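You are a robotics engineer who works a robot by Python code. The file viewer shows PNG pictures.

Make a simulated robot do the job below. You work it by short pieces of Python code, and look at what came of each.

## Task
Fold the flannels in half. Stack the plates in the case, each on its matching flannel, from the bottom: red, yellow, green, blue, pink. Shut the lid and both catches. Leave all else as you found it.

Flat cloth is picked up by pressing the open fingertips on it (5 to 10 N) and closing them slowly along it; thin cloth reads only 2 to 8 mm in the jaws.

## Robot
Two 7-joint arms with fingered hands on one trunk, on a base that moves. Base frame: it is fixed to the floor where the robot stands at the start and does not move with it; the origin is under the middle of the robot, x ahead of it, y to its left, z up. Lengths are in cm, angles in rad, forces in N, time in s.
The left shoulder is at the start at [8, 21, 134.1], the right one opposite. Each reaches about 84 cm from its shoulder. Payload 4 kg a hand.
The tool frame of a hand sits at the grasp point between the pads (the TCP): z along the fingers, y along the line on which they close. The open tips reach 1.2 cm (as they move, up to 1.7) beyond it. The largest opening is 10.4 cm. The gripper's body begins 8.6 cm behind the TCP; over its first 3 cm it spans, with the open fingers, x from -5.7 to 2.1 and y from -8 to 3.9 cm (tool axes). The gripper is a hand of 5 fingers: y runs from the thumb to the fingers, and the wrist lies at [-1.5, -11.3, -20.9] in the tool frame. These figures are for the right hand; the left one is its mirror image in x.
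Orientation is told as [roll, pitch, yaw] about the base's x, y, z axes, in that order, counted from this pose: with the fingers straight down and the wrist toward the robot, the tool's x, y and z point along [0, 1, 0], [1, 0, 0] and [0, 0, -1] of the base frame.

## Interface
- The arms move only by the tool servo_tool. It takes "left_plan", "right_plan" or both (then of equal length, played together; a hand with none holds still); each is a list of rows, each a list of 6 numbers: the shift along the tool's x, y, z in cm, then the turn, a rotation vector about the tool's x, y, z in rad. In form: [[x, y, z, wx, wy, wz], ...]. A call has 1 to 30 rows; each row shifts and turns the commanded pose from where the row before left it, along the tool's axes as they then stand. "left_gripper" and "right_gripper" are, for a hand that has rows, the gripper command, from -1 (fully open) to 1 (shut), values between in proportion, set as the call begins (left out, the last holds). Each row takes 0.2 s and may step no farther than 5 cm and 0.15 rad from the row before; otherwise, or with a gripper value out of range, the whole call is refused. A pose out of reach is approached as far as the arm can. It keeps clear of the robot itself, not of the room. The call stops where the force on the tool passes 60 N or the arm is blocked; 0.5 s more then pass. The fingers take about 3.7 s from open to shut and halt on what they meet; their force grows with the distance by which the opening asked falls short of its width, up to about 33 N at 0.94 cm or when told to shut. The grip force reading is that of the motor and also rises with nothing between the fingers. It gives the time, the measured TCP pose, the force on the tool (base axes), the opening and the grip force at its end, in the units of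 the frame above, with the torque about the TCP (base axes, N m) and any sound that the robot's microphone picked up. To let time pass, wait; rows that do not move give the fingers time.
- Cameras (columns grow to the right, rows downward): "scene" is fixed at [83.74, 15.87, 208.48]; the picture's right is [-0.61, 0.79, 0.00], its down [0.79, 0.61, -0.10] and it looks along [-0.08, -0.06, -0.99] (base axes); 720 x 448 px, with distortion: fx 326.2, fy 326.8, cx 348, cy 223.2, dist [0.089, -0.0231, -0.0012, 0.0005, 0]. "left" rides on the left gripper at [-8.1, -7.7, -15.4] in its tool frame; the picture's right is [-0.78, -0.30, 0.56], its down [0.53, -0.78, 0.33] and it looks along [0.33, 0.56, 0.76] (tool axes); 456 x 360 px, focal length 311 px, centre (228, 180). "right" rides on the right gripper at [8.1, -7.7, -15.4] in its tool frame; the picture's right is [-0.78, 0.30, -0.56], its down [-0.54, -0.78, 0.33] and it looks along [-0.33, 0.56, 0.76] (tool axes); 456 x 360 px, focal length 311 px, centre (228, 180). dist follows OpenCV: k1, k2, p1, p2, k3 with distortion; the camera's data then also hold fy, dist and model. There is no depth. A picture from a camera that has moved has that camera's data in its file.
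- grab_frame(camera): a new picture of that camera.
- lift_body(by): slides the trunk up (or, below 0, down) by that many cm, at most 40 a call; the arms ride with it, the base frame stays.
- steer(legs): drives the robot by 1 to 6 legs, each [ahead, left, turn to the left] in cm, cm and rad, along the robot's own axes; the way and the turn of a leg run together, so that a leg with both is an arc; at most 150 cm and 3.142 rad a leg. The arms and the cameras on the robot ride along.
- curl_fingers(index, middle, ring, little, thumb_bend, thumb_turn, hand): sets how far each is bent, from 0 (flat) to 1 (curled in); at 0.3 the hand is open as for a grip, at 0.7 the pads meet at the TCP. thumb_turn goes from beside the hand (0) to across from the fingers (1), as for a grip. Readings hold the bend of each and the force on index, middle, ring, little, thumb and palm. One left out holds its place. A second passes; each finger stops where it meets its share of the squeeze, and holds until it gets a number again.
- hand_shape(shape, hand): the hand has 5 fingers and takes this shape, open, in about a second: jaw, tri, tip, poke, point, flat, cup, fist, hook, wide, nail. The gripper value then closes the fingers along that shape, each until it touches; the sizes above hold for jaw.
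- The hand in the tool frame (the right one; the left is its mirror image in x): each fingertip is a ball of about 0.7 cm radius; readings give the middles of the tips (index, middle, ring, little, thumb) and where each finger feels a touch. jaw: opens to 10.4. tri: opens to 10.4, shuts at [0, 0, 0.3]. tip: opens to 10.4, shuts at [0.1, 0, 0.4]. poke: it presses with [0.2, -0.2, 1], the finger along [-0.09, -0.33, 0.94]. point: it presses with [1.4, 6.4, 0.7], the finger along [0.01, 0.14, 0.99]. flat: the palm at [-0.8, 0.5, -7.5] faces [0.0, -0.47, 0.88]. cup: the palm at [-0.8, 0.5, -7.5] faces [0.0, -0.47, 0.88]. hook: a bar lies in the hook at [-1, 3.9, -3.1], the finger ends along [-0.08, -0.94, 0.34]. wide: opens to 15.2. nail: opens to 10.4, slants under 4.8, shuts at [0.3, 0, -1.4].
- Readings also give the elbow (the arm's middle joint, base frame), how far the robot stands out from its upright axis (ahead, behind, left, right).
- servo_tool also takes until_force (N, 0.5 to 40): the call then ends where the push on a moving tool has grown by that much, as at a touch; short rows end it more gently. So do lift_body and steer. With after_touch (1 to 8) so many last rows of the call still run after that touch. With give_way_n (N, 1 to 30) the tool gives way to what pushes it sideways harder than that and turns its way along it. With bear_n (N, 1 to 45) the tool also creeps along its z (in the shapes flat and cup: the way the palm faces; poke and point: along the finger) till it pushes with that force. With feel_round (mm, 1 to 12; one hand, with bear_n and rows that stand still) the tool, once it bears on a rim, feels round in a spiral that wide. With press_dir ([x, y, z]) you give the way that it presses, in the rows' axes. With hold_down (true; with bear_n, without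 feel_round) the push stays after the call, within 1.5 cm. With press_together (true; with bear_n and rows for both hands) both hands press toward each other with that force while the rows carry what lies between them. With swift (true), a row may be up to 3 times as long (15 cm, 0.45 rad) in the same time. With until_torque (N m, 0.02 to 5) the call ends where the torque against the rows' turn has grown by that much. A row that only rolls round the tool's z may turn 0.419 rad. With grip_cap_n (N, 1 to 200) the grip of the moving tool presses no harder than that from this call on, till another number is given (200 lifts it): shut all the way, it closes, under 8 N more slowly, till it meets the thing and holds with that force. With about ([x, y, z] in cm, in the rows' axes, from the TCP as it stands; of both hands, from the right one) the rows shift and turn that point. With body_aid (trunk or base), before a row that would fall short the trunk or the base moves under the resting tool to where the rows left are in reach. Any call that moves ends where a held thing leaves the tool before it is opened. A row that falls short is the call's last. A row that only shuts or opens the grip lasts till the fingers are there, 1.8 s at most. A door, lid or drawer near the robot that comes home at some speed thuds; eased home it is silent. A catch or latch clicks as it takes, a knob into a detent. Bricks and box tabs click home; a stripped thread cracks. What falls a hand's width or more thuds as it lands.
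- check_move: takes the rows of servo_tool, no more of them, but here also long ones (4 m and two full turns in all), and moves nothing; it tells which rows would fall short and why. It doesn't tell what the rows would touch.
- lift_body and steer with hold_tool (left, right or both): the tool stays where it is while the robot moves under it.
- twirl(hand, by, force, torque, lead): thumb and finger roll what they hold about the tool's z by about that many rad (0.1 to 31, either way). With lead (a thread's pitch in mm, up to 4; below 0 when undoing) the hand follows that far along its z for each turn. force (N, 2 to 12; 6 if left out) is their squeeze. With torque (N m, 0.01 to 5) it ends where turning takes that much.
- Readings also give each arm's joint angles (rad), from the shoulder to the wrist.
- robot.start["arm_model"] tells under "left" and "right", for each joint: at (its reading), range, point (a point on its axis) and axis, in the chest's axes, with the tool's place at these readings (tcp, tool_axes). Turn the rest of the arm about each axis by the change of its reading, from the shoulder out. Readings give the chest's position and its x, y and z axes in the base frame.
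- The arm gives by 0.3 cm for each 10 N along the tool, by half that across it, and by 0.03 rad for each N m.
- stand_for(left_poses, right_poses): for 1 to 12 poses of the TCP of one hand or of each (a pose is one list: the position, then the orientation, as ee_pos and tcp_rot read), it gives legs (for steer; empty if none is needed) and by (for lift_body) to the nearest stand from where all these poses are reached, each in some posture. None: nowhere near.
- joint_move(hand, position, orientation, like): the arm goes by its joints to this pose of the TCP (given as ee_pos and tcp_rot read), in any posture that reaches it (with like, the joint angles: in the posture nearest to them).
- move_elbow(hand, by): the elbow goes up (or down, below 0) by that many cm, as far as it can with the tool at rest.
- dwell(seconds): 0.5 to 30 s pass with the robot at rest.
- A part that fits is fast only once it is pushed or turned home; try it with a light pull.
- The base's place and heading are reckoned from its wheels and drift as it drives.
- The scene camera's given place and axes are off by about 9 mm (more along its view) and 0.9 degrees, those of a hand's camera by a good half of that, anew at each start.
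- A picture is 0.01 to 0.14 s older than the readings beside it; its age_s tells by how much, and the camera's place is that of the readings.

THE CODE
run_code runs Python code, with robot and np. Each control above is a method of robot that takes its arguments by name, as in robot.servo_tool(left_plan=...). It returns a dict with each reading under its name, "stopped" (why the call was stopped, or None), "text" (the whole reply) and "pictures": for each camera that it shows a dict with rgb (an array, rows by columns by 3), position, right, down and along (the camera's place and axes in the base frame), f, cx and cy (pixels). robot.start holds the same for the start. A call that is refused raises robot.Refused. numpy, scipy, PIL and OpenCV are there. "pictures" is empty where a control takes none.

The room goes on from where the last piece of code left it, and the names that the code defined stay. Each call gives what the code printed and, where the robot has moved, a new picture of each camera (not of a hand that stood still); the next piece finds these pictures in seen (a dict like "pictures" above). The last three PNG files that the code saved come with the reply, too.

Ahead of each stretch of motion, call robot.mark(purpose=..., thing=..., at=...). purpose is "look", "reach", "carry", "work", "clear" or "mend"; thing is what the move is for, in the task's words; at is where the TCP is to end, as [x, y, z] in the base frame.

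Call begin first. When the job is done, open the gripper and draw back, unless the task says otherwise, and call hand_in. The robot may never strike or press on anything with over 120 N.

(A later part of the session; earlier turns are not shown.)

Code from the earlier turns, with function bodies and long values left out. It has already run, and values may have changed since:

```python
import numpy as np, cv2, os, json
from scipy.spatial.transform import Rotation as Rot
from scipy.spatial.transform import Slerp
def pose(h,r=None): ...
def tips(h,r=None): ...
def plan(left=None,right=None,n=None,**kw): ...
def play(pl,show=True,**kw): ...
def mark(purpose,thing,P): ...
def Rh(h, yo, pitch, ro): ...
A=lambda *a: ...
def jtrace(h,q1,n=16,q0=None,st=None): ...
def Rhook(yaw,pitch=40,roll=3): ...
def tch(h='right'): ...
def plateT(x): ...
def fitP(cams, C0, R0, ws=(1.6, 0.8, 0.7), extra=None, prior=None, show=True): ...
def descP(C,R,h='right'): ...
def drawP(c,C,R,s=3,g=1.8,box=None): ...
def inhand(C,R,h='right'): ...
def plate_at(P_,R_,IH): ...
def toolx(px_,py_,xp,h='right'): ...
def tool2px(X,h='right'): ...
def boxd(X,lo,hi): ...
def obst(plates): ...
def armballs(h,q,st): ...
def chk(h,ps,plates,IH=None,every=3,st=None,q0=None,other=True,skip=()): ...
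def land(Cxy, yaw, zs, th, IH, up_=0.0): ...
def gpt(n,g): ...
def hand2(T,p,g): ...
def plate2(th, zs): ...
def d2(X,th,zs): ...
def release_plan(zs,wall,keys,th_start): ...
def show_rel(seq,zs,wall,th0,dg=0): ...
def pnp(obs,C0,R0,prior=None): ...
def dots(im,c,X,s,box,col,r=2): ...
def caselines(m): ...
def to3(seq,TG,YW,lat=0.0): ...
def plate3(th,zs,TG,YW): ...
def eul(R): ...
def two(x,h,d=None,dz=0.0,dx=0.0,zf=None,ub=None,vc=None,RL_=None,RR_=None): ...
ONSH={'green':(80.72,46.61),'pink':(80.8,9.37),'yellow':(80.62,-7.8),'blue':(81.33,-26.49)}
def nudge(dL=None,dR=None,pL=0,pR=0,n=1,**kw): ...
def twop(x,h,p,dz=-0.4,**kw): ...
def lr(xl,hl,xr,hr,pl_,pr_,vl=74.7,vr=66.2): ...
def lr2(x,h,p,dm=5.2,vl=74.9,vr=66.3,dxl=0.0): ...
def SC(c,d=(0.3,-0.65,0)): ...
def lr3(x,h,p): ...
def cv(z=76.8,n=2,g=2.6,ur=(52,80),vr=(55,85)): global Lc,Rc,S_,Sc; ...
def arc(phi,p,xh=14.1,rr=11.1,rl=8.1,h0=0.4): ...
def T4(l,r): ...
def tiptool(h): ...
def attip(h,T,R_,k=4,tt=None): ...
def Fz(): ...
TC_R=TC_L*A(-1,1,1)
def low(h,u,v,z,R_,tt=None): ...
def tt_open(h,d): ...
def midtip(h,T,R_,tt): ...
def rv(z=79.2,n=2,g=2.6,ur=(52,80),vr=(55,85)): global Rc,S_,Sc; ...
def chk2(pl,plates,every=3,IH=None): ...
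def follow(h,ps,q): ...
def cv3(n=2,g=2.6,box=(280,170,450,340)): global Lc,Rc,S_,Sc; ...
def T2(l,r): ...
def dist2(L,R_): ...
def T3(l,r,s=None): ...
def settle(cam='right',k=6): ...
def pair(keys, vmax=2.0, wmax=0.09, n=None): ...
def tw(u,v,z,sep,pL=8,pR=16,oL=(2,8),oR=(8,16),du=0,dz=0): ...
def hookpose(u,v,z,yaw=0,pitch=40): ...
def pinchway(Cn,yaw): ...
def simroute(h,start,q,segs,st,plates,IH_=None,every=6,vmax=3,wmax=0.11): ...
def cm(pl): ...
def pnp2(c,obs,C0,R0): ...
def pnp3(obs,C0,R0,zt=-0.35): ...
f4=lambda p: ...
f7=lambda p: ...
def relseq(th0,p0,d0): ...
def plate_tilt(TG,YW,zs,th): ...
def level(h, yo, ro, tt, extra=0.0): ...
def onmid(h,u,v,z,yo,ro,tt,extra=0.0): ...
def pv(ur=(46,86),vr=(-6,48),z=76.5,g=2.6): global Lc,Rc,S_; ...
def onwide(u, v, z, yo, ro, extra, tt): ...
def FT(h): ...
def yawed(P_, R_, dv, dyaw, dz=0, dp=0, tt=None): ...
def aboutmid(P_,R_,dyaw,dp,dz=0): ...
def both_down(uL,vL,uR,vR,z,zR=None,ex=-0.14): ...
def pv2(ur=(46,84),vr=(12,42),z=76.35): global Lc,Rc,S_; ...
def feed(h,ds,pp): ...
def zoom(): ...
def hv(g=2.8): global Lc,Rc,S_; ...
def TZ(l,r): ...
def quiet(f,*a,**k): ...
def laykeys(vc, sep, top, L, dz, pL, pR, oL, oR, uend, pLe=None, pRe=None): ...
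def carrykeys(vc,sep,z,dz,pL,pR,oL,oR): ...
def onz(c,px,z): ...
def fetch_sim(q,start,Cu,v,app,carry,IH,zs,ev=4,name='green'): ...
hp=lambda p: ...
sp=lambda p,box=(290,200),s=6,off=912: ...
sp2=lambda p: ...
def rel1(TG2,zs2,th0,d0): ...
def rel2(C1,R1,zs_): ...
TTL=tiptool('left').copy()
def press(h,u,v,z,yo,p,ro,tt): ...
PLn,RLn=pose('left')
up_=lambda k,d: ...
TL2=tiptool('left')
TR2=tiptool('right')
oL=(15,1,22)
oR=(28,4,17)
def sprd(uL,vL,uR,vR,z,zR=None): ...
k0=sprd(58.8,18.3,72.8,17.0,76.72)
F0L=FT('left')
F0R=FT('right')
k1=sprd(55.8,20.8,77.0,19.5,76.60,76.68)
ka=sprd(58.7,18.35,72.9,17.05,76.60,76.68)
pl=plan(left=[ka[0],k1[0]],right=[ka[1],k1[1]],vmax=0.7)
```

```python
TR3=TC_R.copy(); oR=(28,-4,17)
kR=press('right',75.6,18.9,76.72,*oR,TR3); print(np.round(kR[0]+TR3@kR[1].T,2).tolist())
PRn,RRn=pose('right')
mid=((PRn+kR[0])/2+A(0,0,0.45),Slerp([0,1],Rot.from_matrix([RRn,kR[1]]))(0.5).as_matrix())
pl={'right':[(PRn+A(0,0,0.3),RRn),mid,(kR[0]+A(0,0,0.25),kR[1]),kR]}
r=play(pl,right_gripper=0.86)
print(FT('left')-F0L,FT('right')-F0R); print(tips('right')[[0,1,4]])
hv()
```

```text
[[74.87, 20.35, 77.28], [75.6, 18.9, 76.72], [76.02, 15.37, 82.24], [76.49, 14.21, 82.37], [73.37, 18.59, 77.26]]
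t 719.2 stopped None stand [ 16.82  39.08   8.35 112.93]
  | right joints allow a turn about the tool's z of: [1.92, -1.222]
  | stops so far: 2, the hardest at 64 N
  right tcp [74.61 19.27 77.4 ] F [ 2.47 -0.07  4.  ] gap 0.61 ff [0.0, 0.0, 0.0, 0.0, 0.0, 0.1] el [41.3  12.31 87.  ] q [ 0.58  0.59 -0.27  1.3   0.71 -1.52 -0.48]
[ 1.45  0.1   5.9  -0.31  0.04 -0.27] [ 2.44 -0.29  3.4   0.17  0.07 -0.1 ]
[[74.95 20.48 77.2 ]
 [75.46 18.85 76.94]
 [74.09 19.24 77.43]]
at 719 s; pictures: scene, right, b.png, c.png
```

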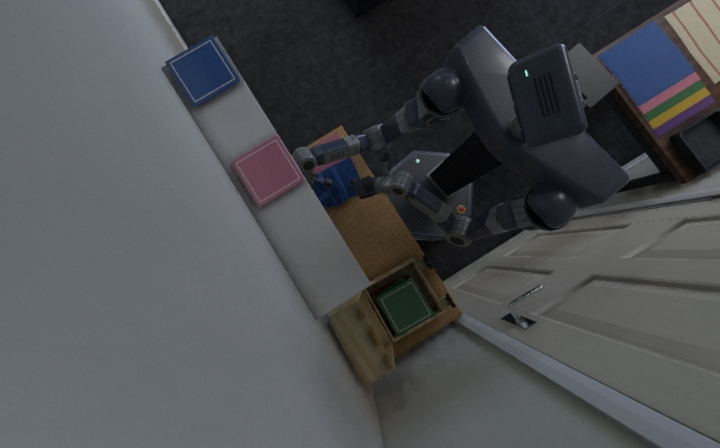

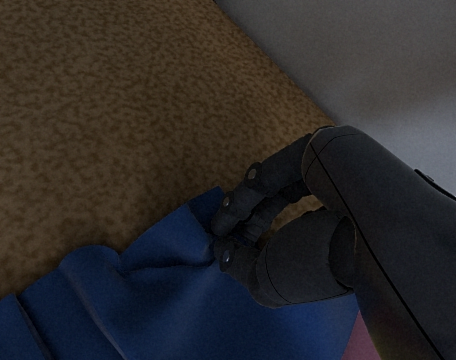

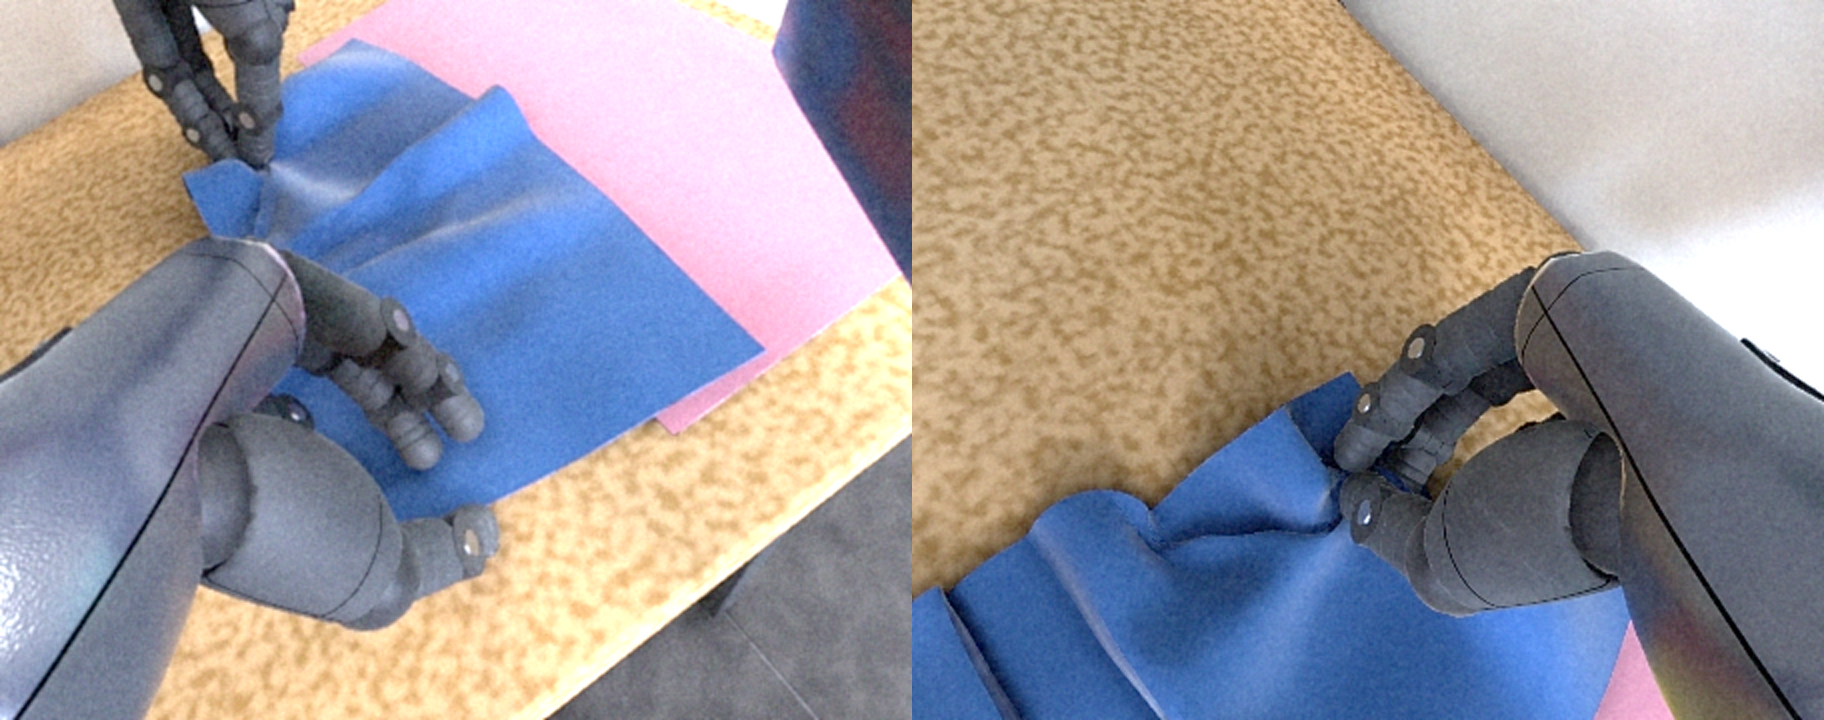

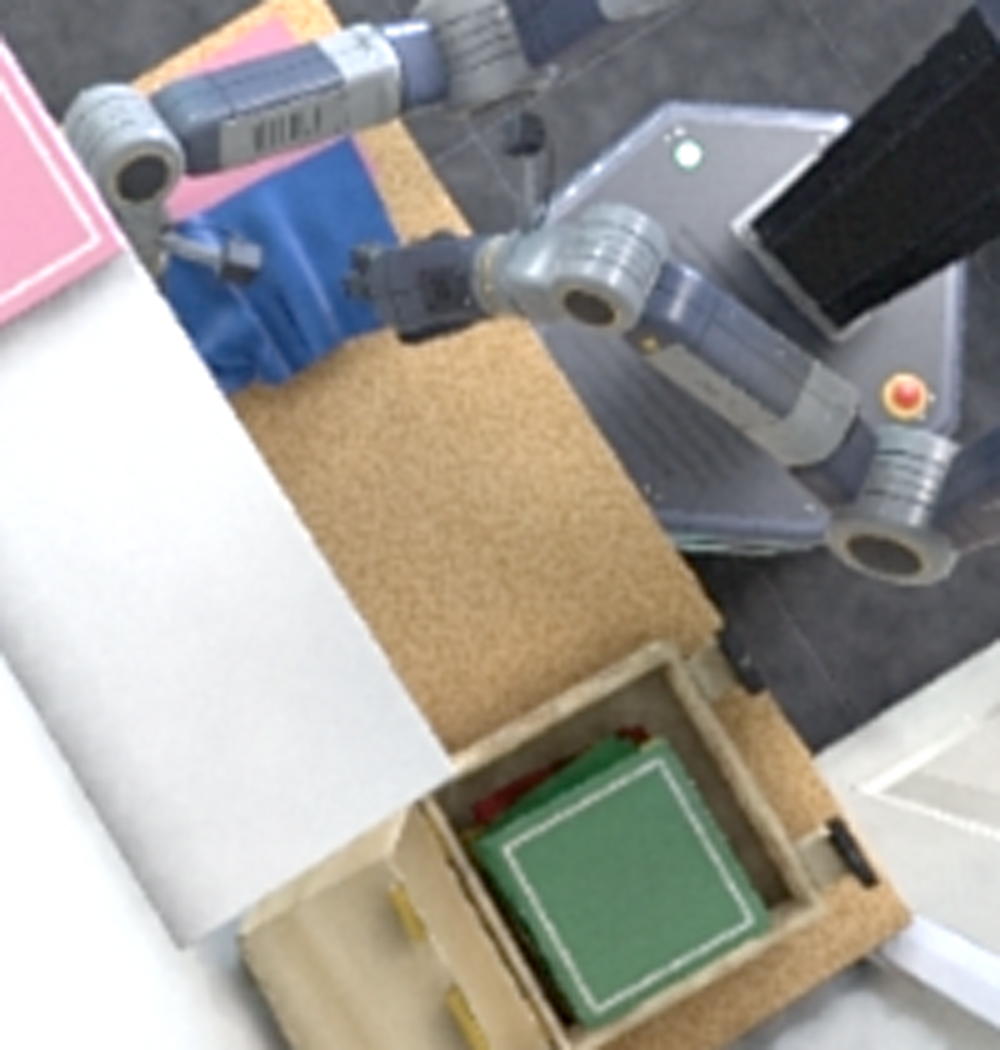

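```python
kL=lambda u,v:press('left',u,v,76.62,*oL,TL2)
kRf=lambda u,v:press('right',u,v,76.72,*oR,TR3)
pl=plan(left=[kL(54.8,22.6),kL(54.5,27.6)],right=[kRf(78.4,20.7),kRf(78.7,25.7)],vmax=0.8)
print(cm(pl)[0],quiet(chk2,pl,ONSH))
r=play(pl)
print(FT('left')-F0L,FT('right')-F0R); print(tips('left')[[0,1,4]],tips('right')[[0,1,4]])
pv2(ur=(46,86),vr=(6,38))
```

```text
every row is in reach -0.49300382170291357
t 722.3 stopped None stand [ 16.81  39.08   8.35 112.95]
  | left joints allow a turn about the tool's z of: [3.665, -1.396]
  | right joints allow a turn about the tool's z of: [2.443, -1.222]
  | stops so far: 2, the hardest at 64 N
  left tcp [52.62 27.12 77.49] F [-2.51 -8.12  5.5 ] gap 1.67 ff [0.0, 4.5, 0.1, 0.0, 0.0, 0.0] el [27.75 61.57 83.5 ] q [-0.26  0.25 -0.77  1.77  0.03 -1.19  0.8 ]
  right tcp [77.46 25.8  77.34] F [-0.99 -1.1   3.3 ] gap 0.46 ff [0.0, 0.1, 0.0, 0.0, 0.0, 0.1] el [43.74 14.06 88.  ] q [ 0.43  0.65 -0.3   1.21  0.67 -1.42 -0.34]
[-2.25 -4.1   5.3  -0.23 -0.45 -0.16] [-1.01 -1.32  2.7  -0.07 -0.04 -0.11]
[[53.9  25.71 77.51]
 [54.34 27.38 76.8 ]
 [50.91 27.52 77.12]] [[77.81 27.01 77.12]
 [78.24 25.29 76.8 ]
 [76.5  25.36 77.16]]
at 722 s; pictures: scene, right, left, a.png, b.png
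```

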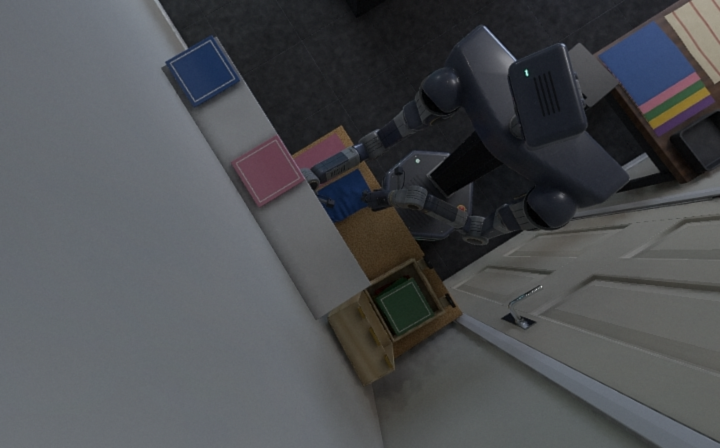

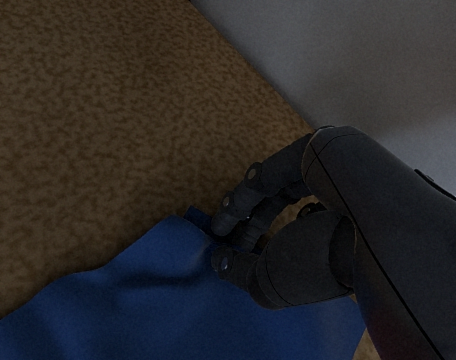

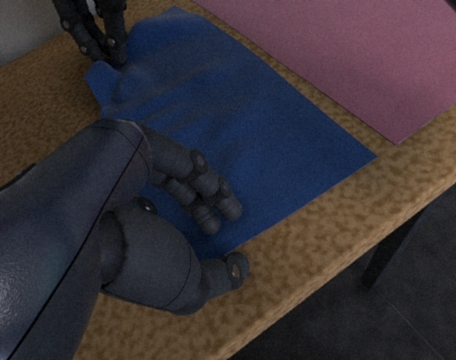

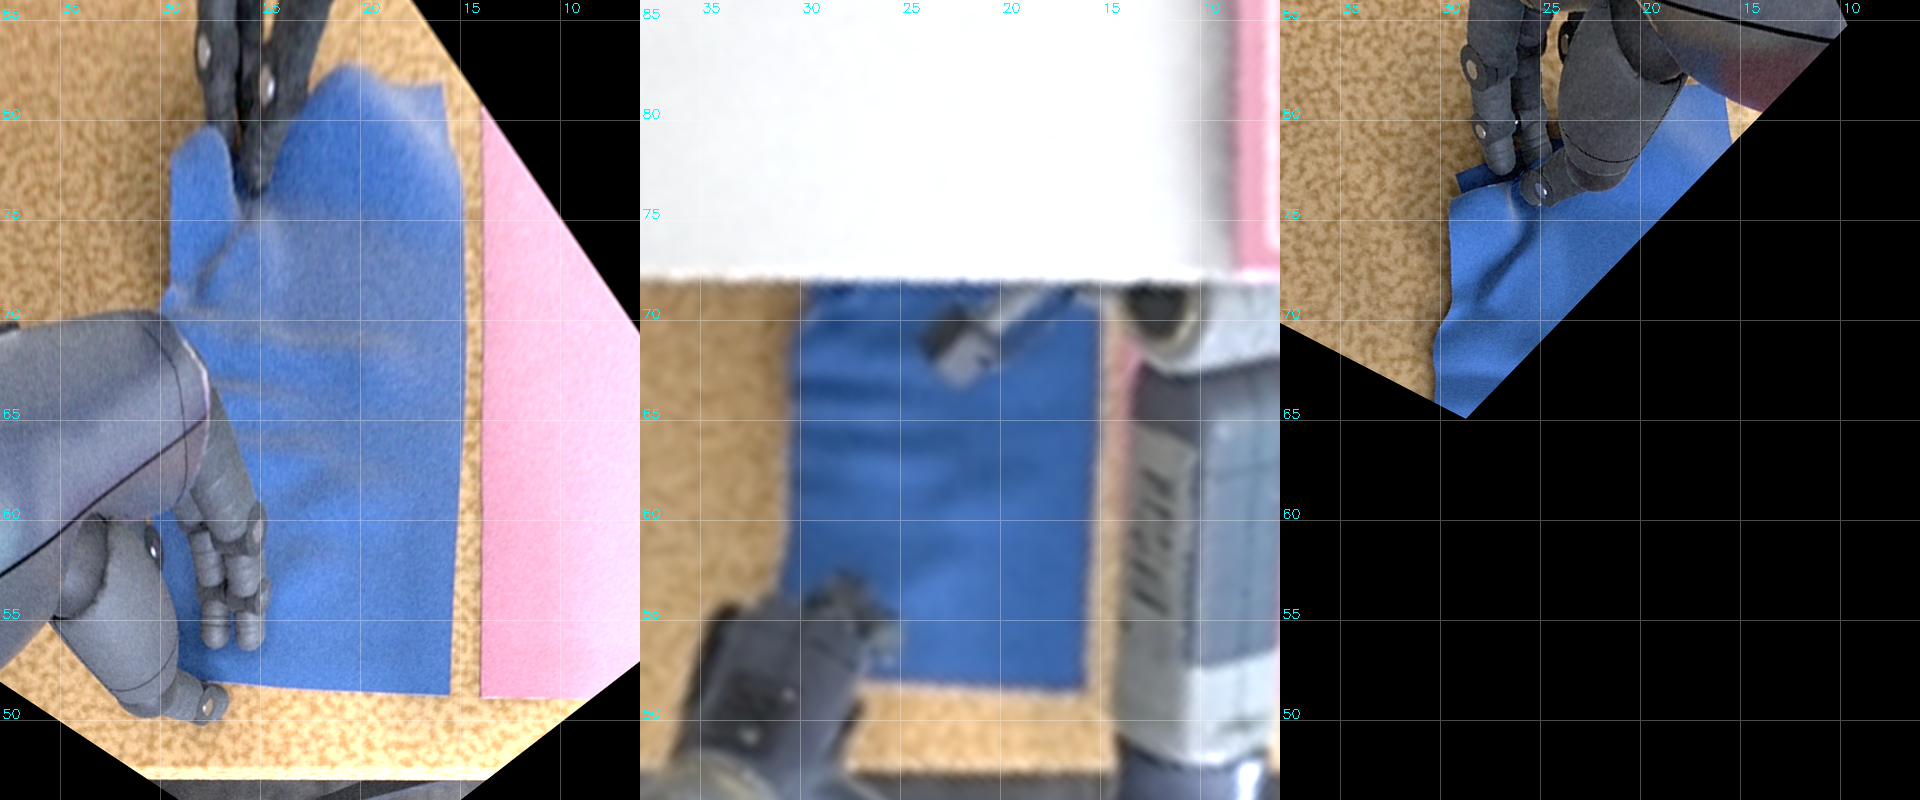

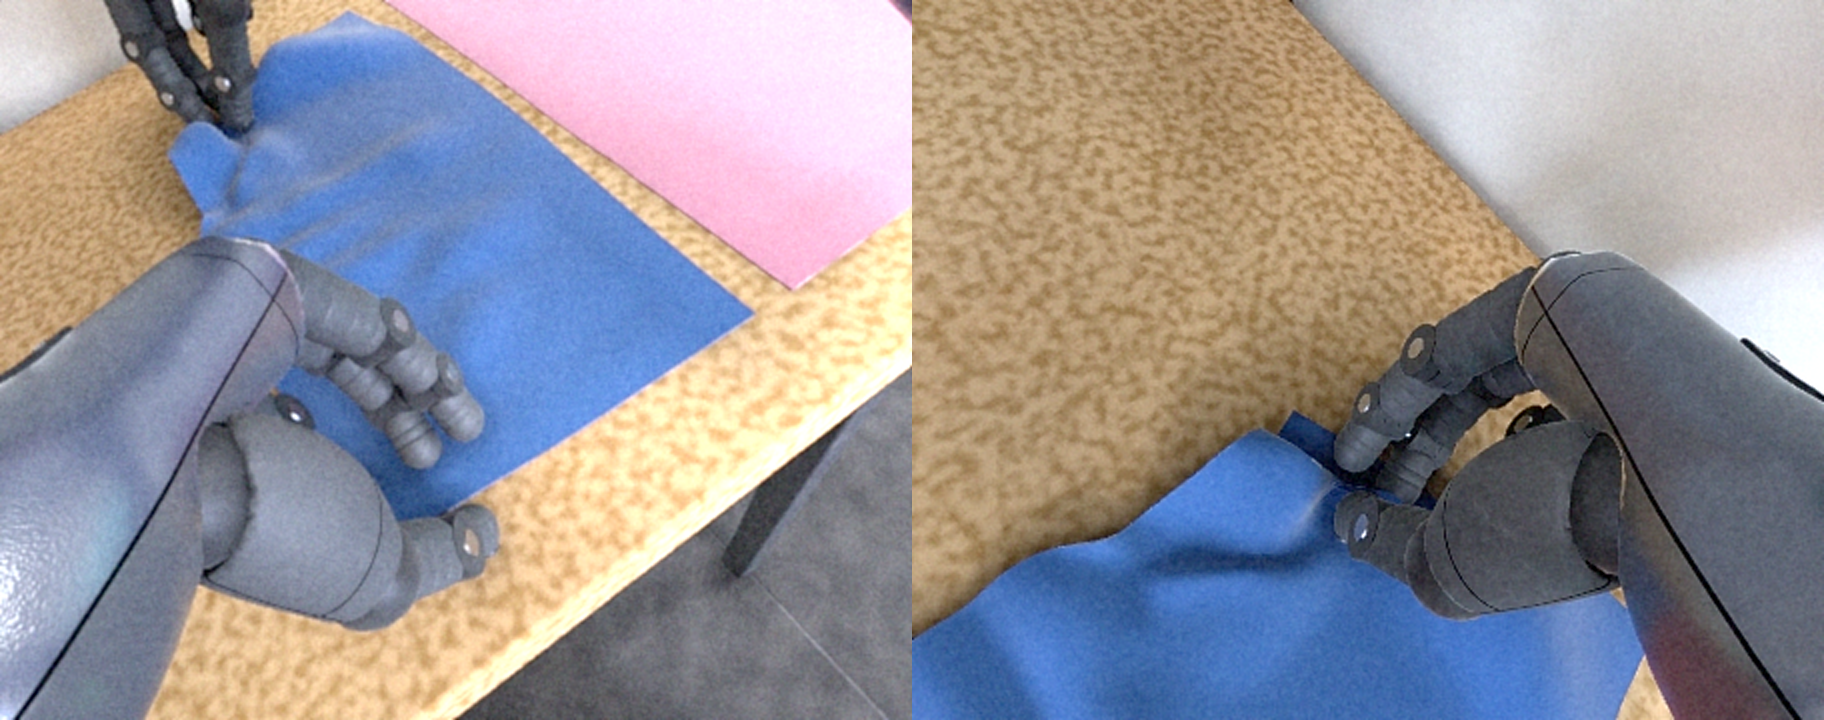

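```python
TR4=TR2.copy(); TR4[[0,1],1]+=0.1; TR4[4,1]-=0.1
k2=press('right',82.0,26.0,76.66,28,-6,17,TR4); print(np.round(k2[0]+TR4@k2[1].T,2).tolist())
pl=plan(right=[k2],vmax=0.45)
print(cm(pl)[0],len(pl['right']))
r=play(pl,right_gripper=0.62)
print(FT('left')-F0L,FT('right')-F0R); print(tips('right')[[0,1,4]])
pv2(ur=(46,86),vr=(6,38))
```

```text
[[81.27, 27.42, 77.17], [82.0, 26.0, 76.66], [81.82, 22.23, 81.95], [82.42, 21.03, 82.34], [78.51, 25.08, 77.39]]
every row is in reach 9
t 724.5 stopped None stand [ 16.81  39.08   8.35 112.95]
  | right joints allow a turn about the tool's z of: [2.094, -0.873]
  | stops so far: 2, the hardest at 64 N
  right tcp [80.03 25.98 77.63] F [-5.42  1.78  7.6 ] gap 2.05 ff [0.1, 1.5, 0.1, 0.1, 0.0, 0.0] el [46.53 14.03 90.  ] q [ 0.39  0.76 -0.29  1.04  0.68 -1.4  -0.35]
[-3.27 -3.61  6.6  -0.21 -0.42 -0.2 ] [-5.44  1.56  7.   -0.24 -0.07 -0.02]
[[81.08 27.61 77.4 ]
 [81.71 26.08 76.82]
 [78.36 25.24 77.6 ]]
at 724 s; pictures: scene, right, a.png, b.png
```

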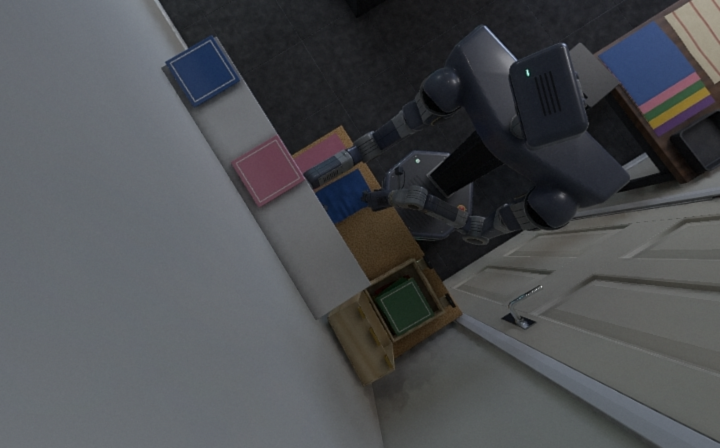

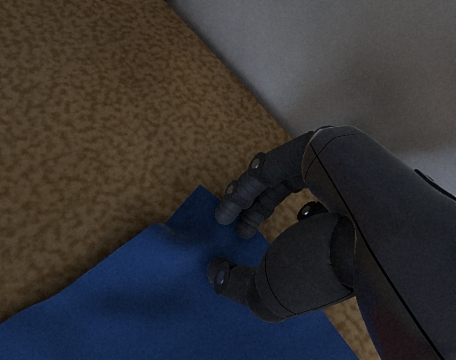

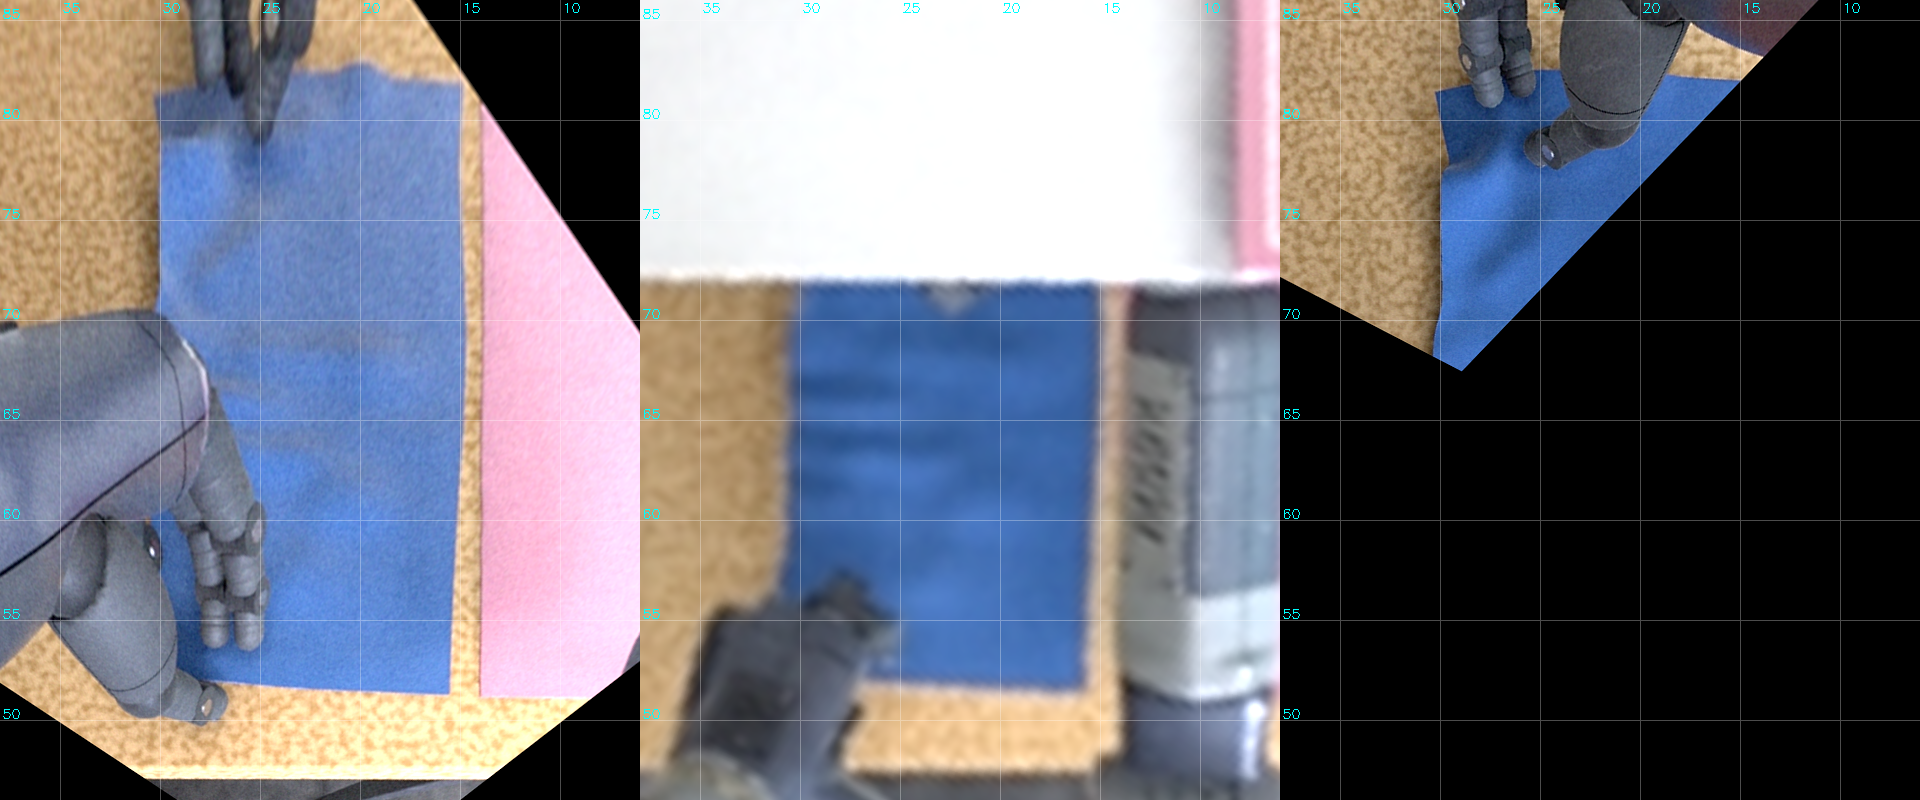

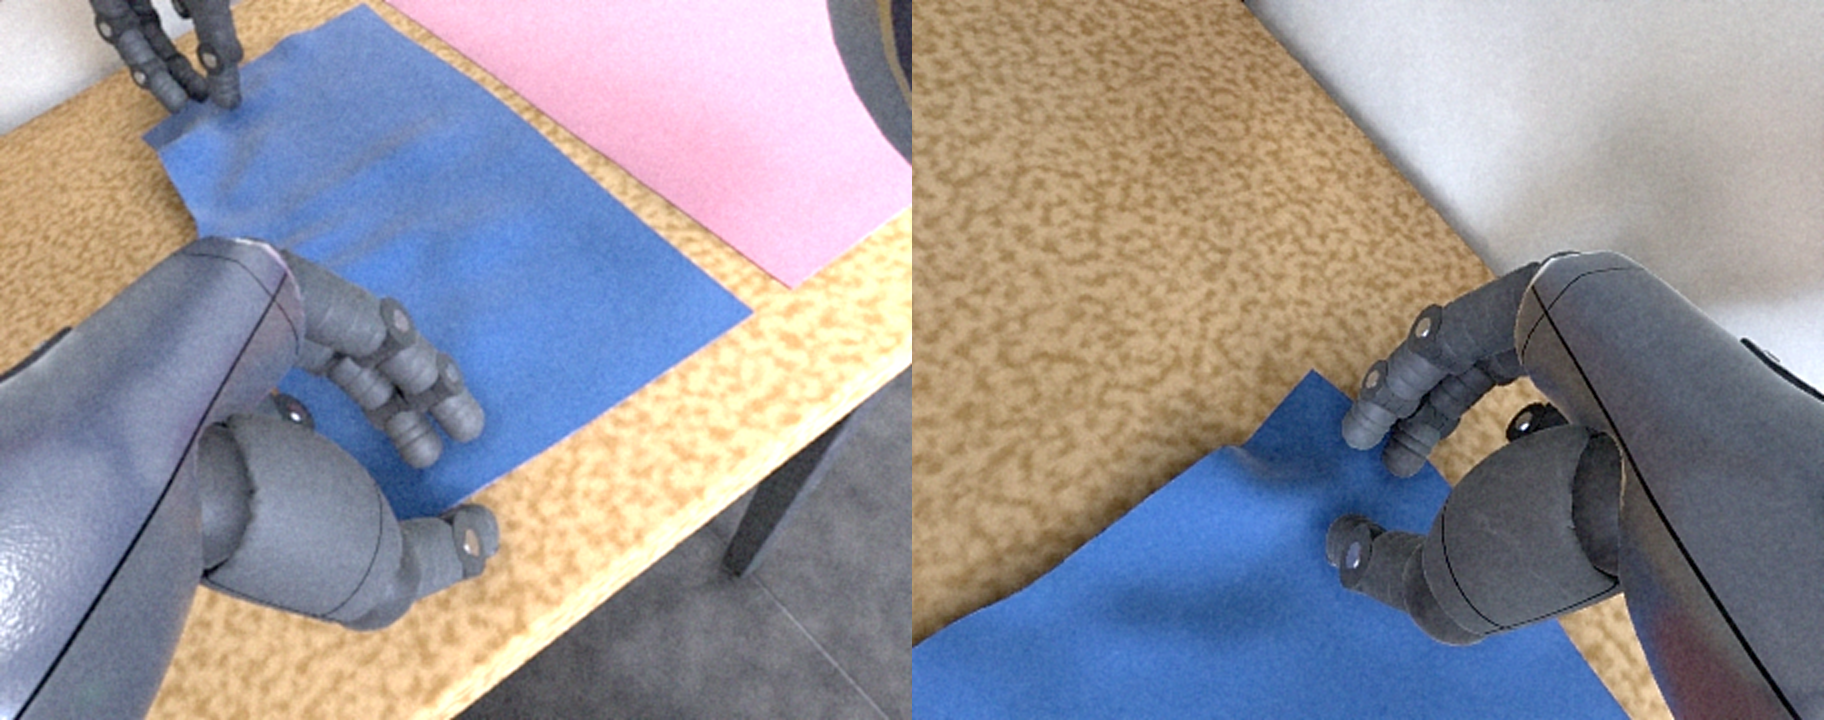

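```python
kLd=press('left',67.1,29.0,76.62,10,-7,14,TTL); print(np.round(kLd[0]+TTL@kLd[1].T,2).tolist())
PLn,RLn=pose('left'); PRn,RRn=pose('right')
hovR=(A(66.4,15.5,82.6),Rh('right',12,5,13))
pl=plan(left=[(PLn+A(0.3,0.2,2.2),RLn),(A(58,29,81),kLd[1]),up_(kLd,(0,0,2.0))],right=[(PRn+A(-0.2,-0.3,2.4),RRn),(A(74,19,82.6),Rh('right',20,2,15)),hovR],vmax=2.5)
print(cm(pl)[0],len(pl['left'])); chk2(pl,ONSH,3)
mark('reach','blue flannel',kLd[0])
if cm(pl)[0].startswith('every'):
    r=play({h:pl[h][:2] for h in pl},show=False)
    r=play({h:pl[h][2:] for h in pl},left_gripper=0.0,right_gripper=0.1)
    pv2(ur=(46,86),vr=(6,38))
```

```text
[[66.76, 27.25, 77.0], [67.1, 29.0, 76.62], [64.48, 32.47, 82.44], [64.61, 33.75, 82.72], [60.74, 29.23, 77.77]]
every row is in reach 11
 0  l [52.6 27.2 78.1] q[-0.3  0.3 -0.8  1.8  0.  -1.2  0.8] 0.3 table#8 r [80.  25.9 78.4] q[ 0.4  0.8 -0.3  1.   0.7 -1.4 -0.4] 0.5 table#8 | apart 5.6
 3  l [54.9 28.3 80.6] q[-0.3  0.5 -0.7  1.7  0.1 -1.4  0.9] 2.8 table#8 r [77.5 22.6 81.9] q[ 0.5  0.7 -0.3  1.3  0.7 -1.5 -0.3] 2.1 shelf#2 | apart 7.8
 6  l [59.4 29.  80.9] q[-0.3  0.6 -0.7  1.5  0.2 -1.5  0.8] 3.0 table#8 r [72.7 18.1 82.6] q[ 0.6  0.5 -0.2  1.6  0.6 -1.5 -0.3] 4.9 table#8 | apart 8.0
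 9  l [63.4 28.8 79.8] q[-0.3  0.7 -0.7  1.4  0.2 -1.4  0.8] 1.9 table#8 r [67.1 15.7 82.6] q[ 0.7  0.3 -0.2  1.8  0.6 -1.6 -0.4] 5.0 table#8 | apart 3.8
10  l [63.9 28.8 79.6] q[-0.3  0.7 -0.7  1.3  0.2 -1.4  0.8] 1.7 table#8 r [66.4 15.5 82.6] q[ 0.7  0.3 -0.2  1.9  0.6 -1.6 -0.4] 5.0 table#8 | apart 3.9
t 727.8 stopped None stand [ 16.81  39.08   8.35 112.92]
  | left joints allow a turn about the tool's z of: [2.094, -1.745]
  | right joints allow a turn about the tool's z of: [1.396, -3.142]
  | stops so far: 2, the hardest at 64 N
  left tcp [64.01 28.71 79.62] F [-1.55 -4.27  0.4 ] gap 5.11 ff [0.1, 0.1, 0.0, 0.1, 0.0, 0.0] el [39.58 58.7  88.8 ] q [-0.34  0.69 -0.66  1.38  0.24 -1.39  0.79]
  right tcp [66.36 15.45 82.66] F [ 1.11 -0.13 -0.5 ] gap 4.67 ff [0.0, 0.0, 0.0, 0.0, 0.1, 0.0] el [32.4  15.62 83.4 ] q [ 0.75  0.26 -0.2   1.9   0.61 -1.59 -0.35]
at 728 s; pictures: scene, right, left, a.png, b.png
```

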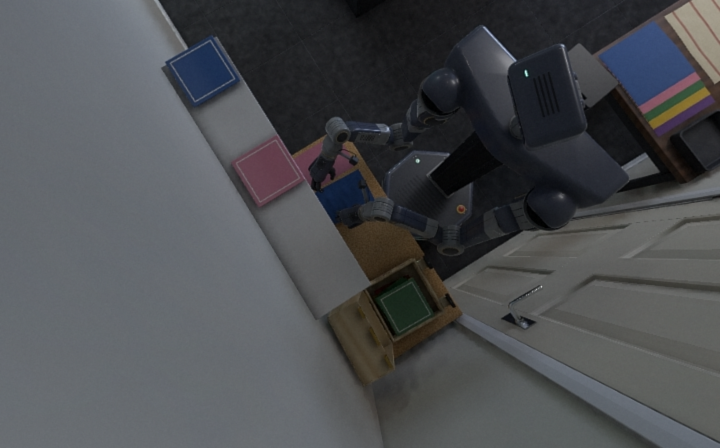

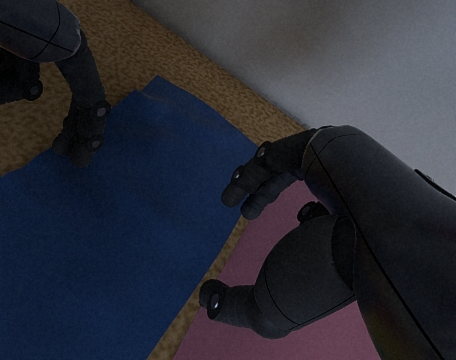

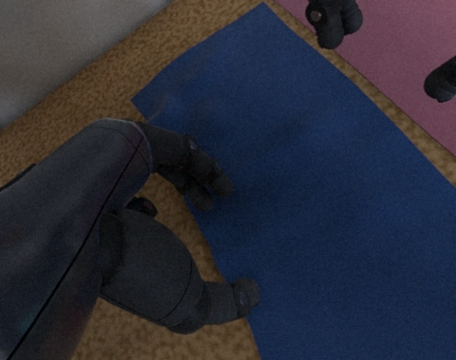

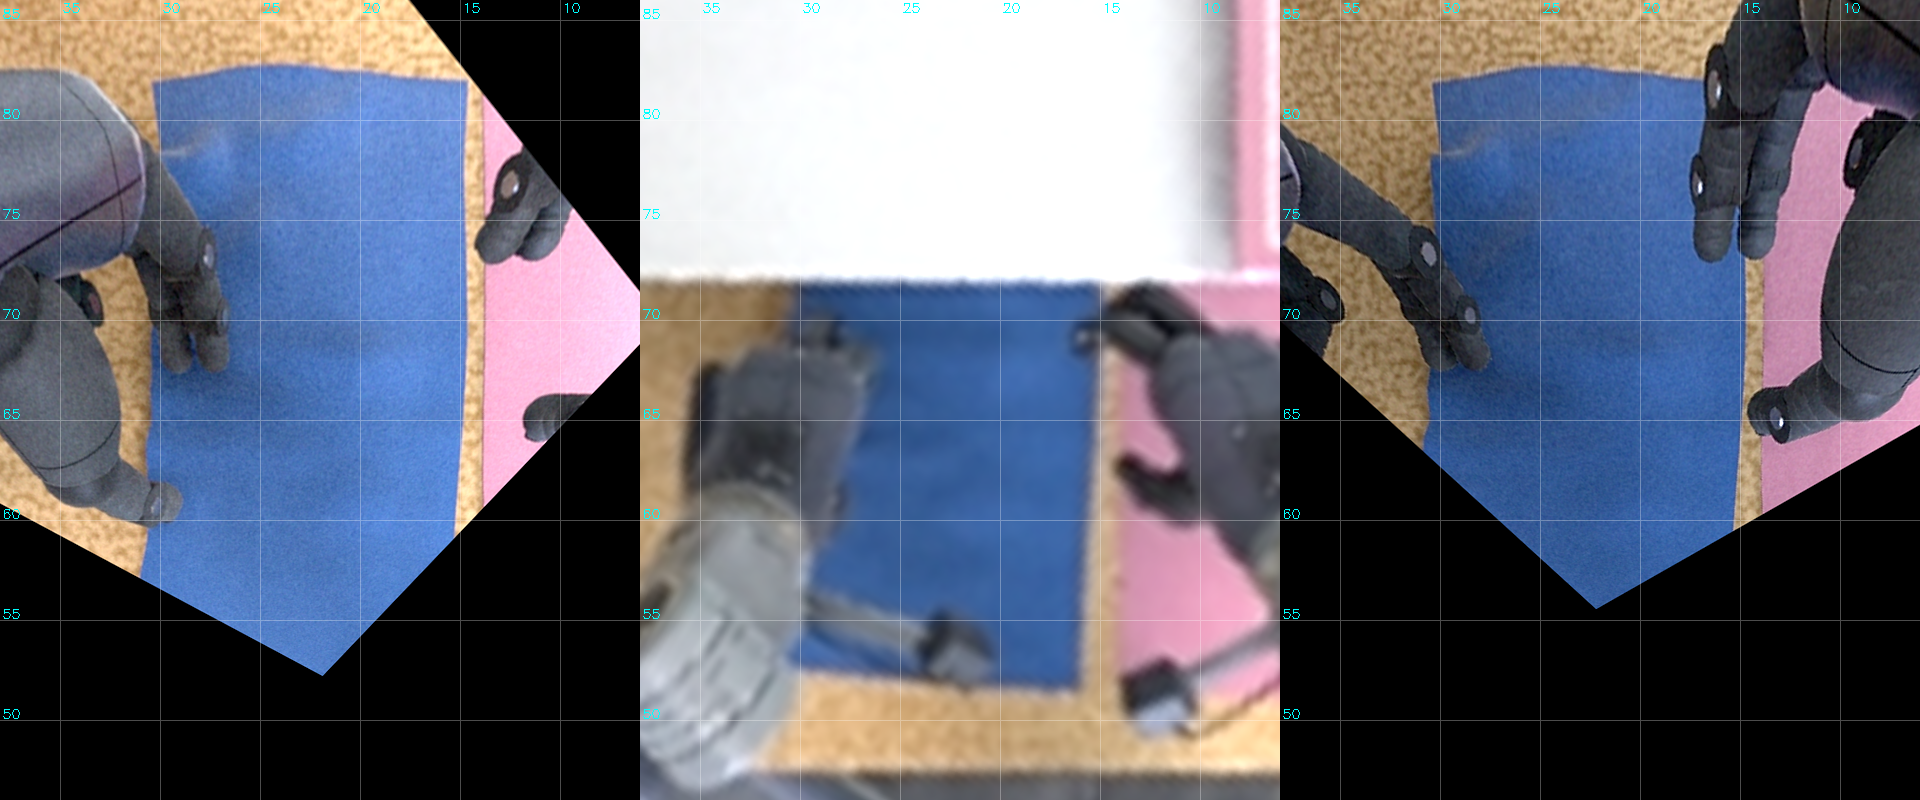

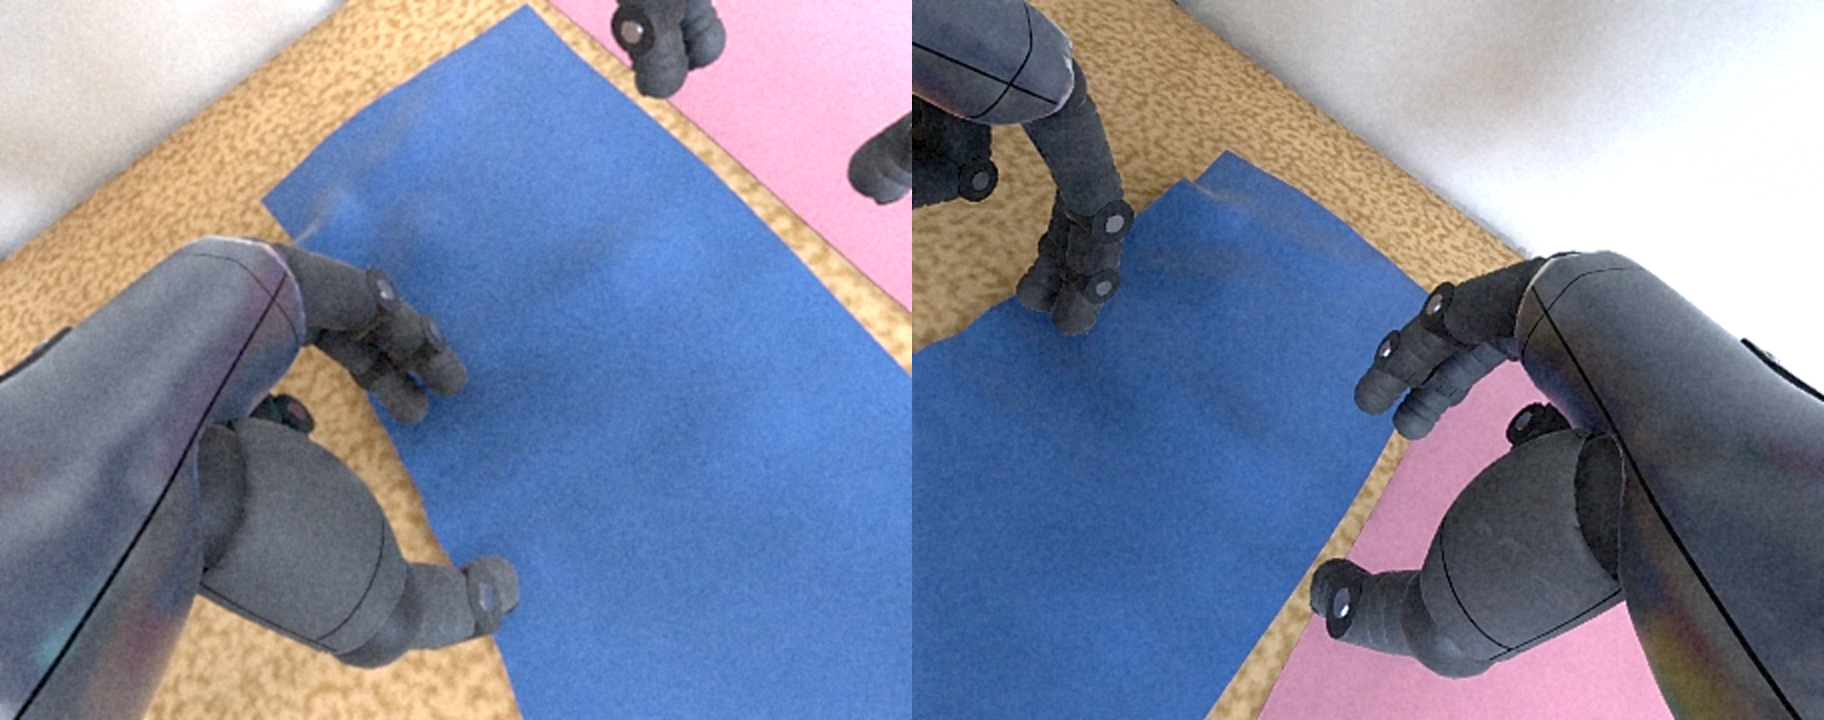

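```python
TL5=tiptool('left')
kd=lambda u,v,z=76.6:press('left',u,v,z,10,-7,14,TL5)
F0L=FT('left')
mark('work','blue flannel',kd(67.3,32.8)[0])
pl=plan(left=[kd(67.2,28.7,77.3),kd(67.2,28.7)],vmax=0.9)
r=play(pl); print(FT('left')-F0L, tips('left')[[0,1,4]])
pl=plan(left=[kd(67.3,32.8)],vmax=0.6)
r=play(pl); print(FT('left')-F0L, tips('left')[[0,1,4]])
pv2(ur=(46,86),vr=(8,40))
```

```text
t 728.9 stopped None stand [ 16.81  39.08   8.35 112.93]
  | left joints allow a turn about the tool's z of: [2.094, -1.745]
  | stops so far: 2, the hardest at 64 N
  left tcp [63.97 28.64 77.75] F [ 0.02 -2.12  4.  ] gap 5.11 ff [0.1, 1.3, 0.1, 0.0, 0.1, 0.0] el [38.79 58.83 88.2 ] q [-0.33  0.66 -0.67  1.36  0.22 -1.33  0.79]
[ 1.57  2.15  3.6  -0.47  0.02 -0.02] [[67.03 27.07 77.18]
 [67.18 28.79 76.92]
 [60.56 29.18 77.88]]
t 731.1 stopped None stand [ 16.81  39.08   8.35 112.92]
  | left joints allow a turn about the tool's z of: [2.094, -1.92]
  | stops so far: 2, the hardest at 64 N
  left tcp [63.99 32.38 77.77] F [ 0.15 -8.13  6.4 ] gap 5.21 ff [0.1, 3.1, 0.0, 0.0, 0.0, 0.0] el [37.11 60.77 87.1 ] q [-0.23  0.59 -0.66  1.45  0.23 -1.34  0.69]
[ 1.7  -3.85  6.   -0.24 -0.24 -0.24] [[67.04 30.79 77.22]
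 [67.3  32.56 76.86]
 [60.58 32.95 77.89]]
at 731 s; pictures: scene, left, a.png, b.png
```

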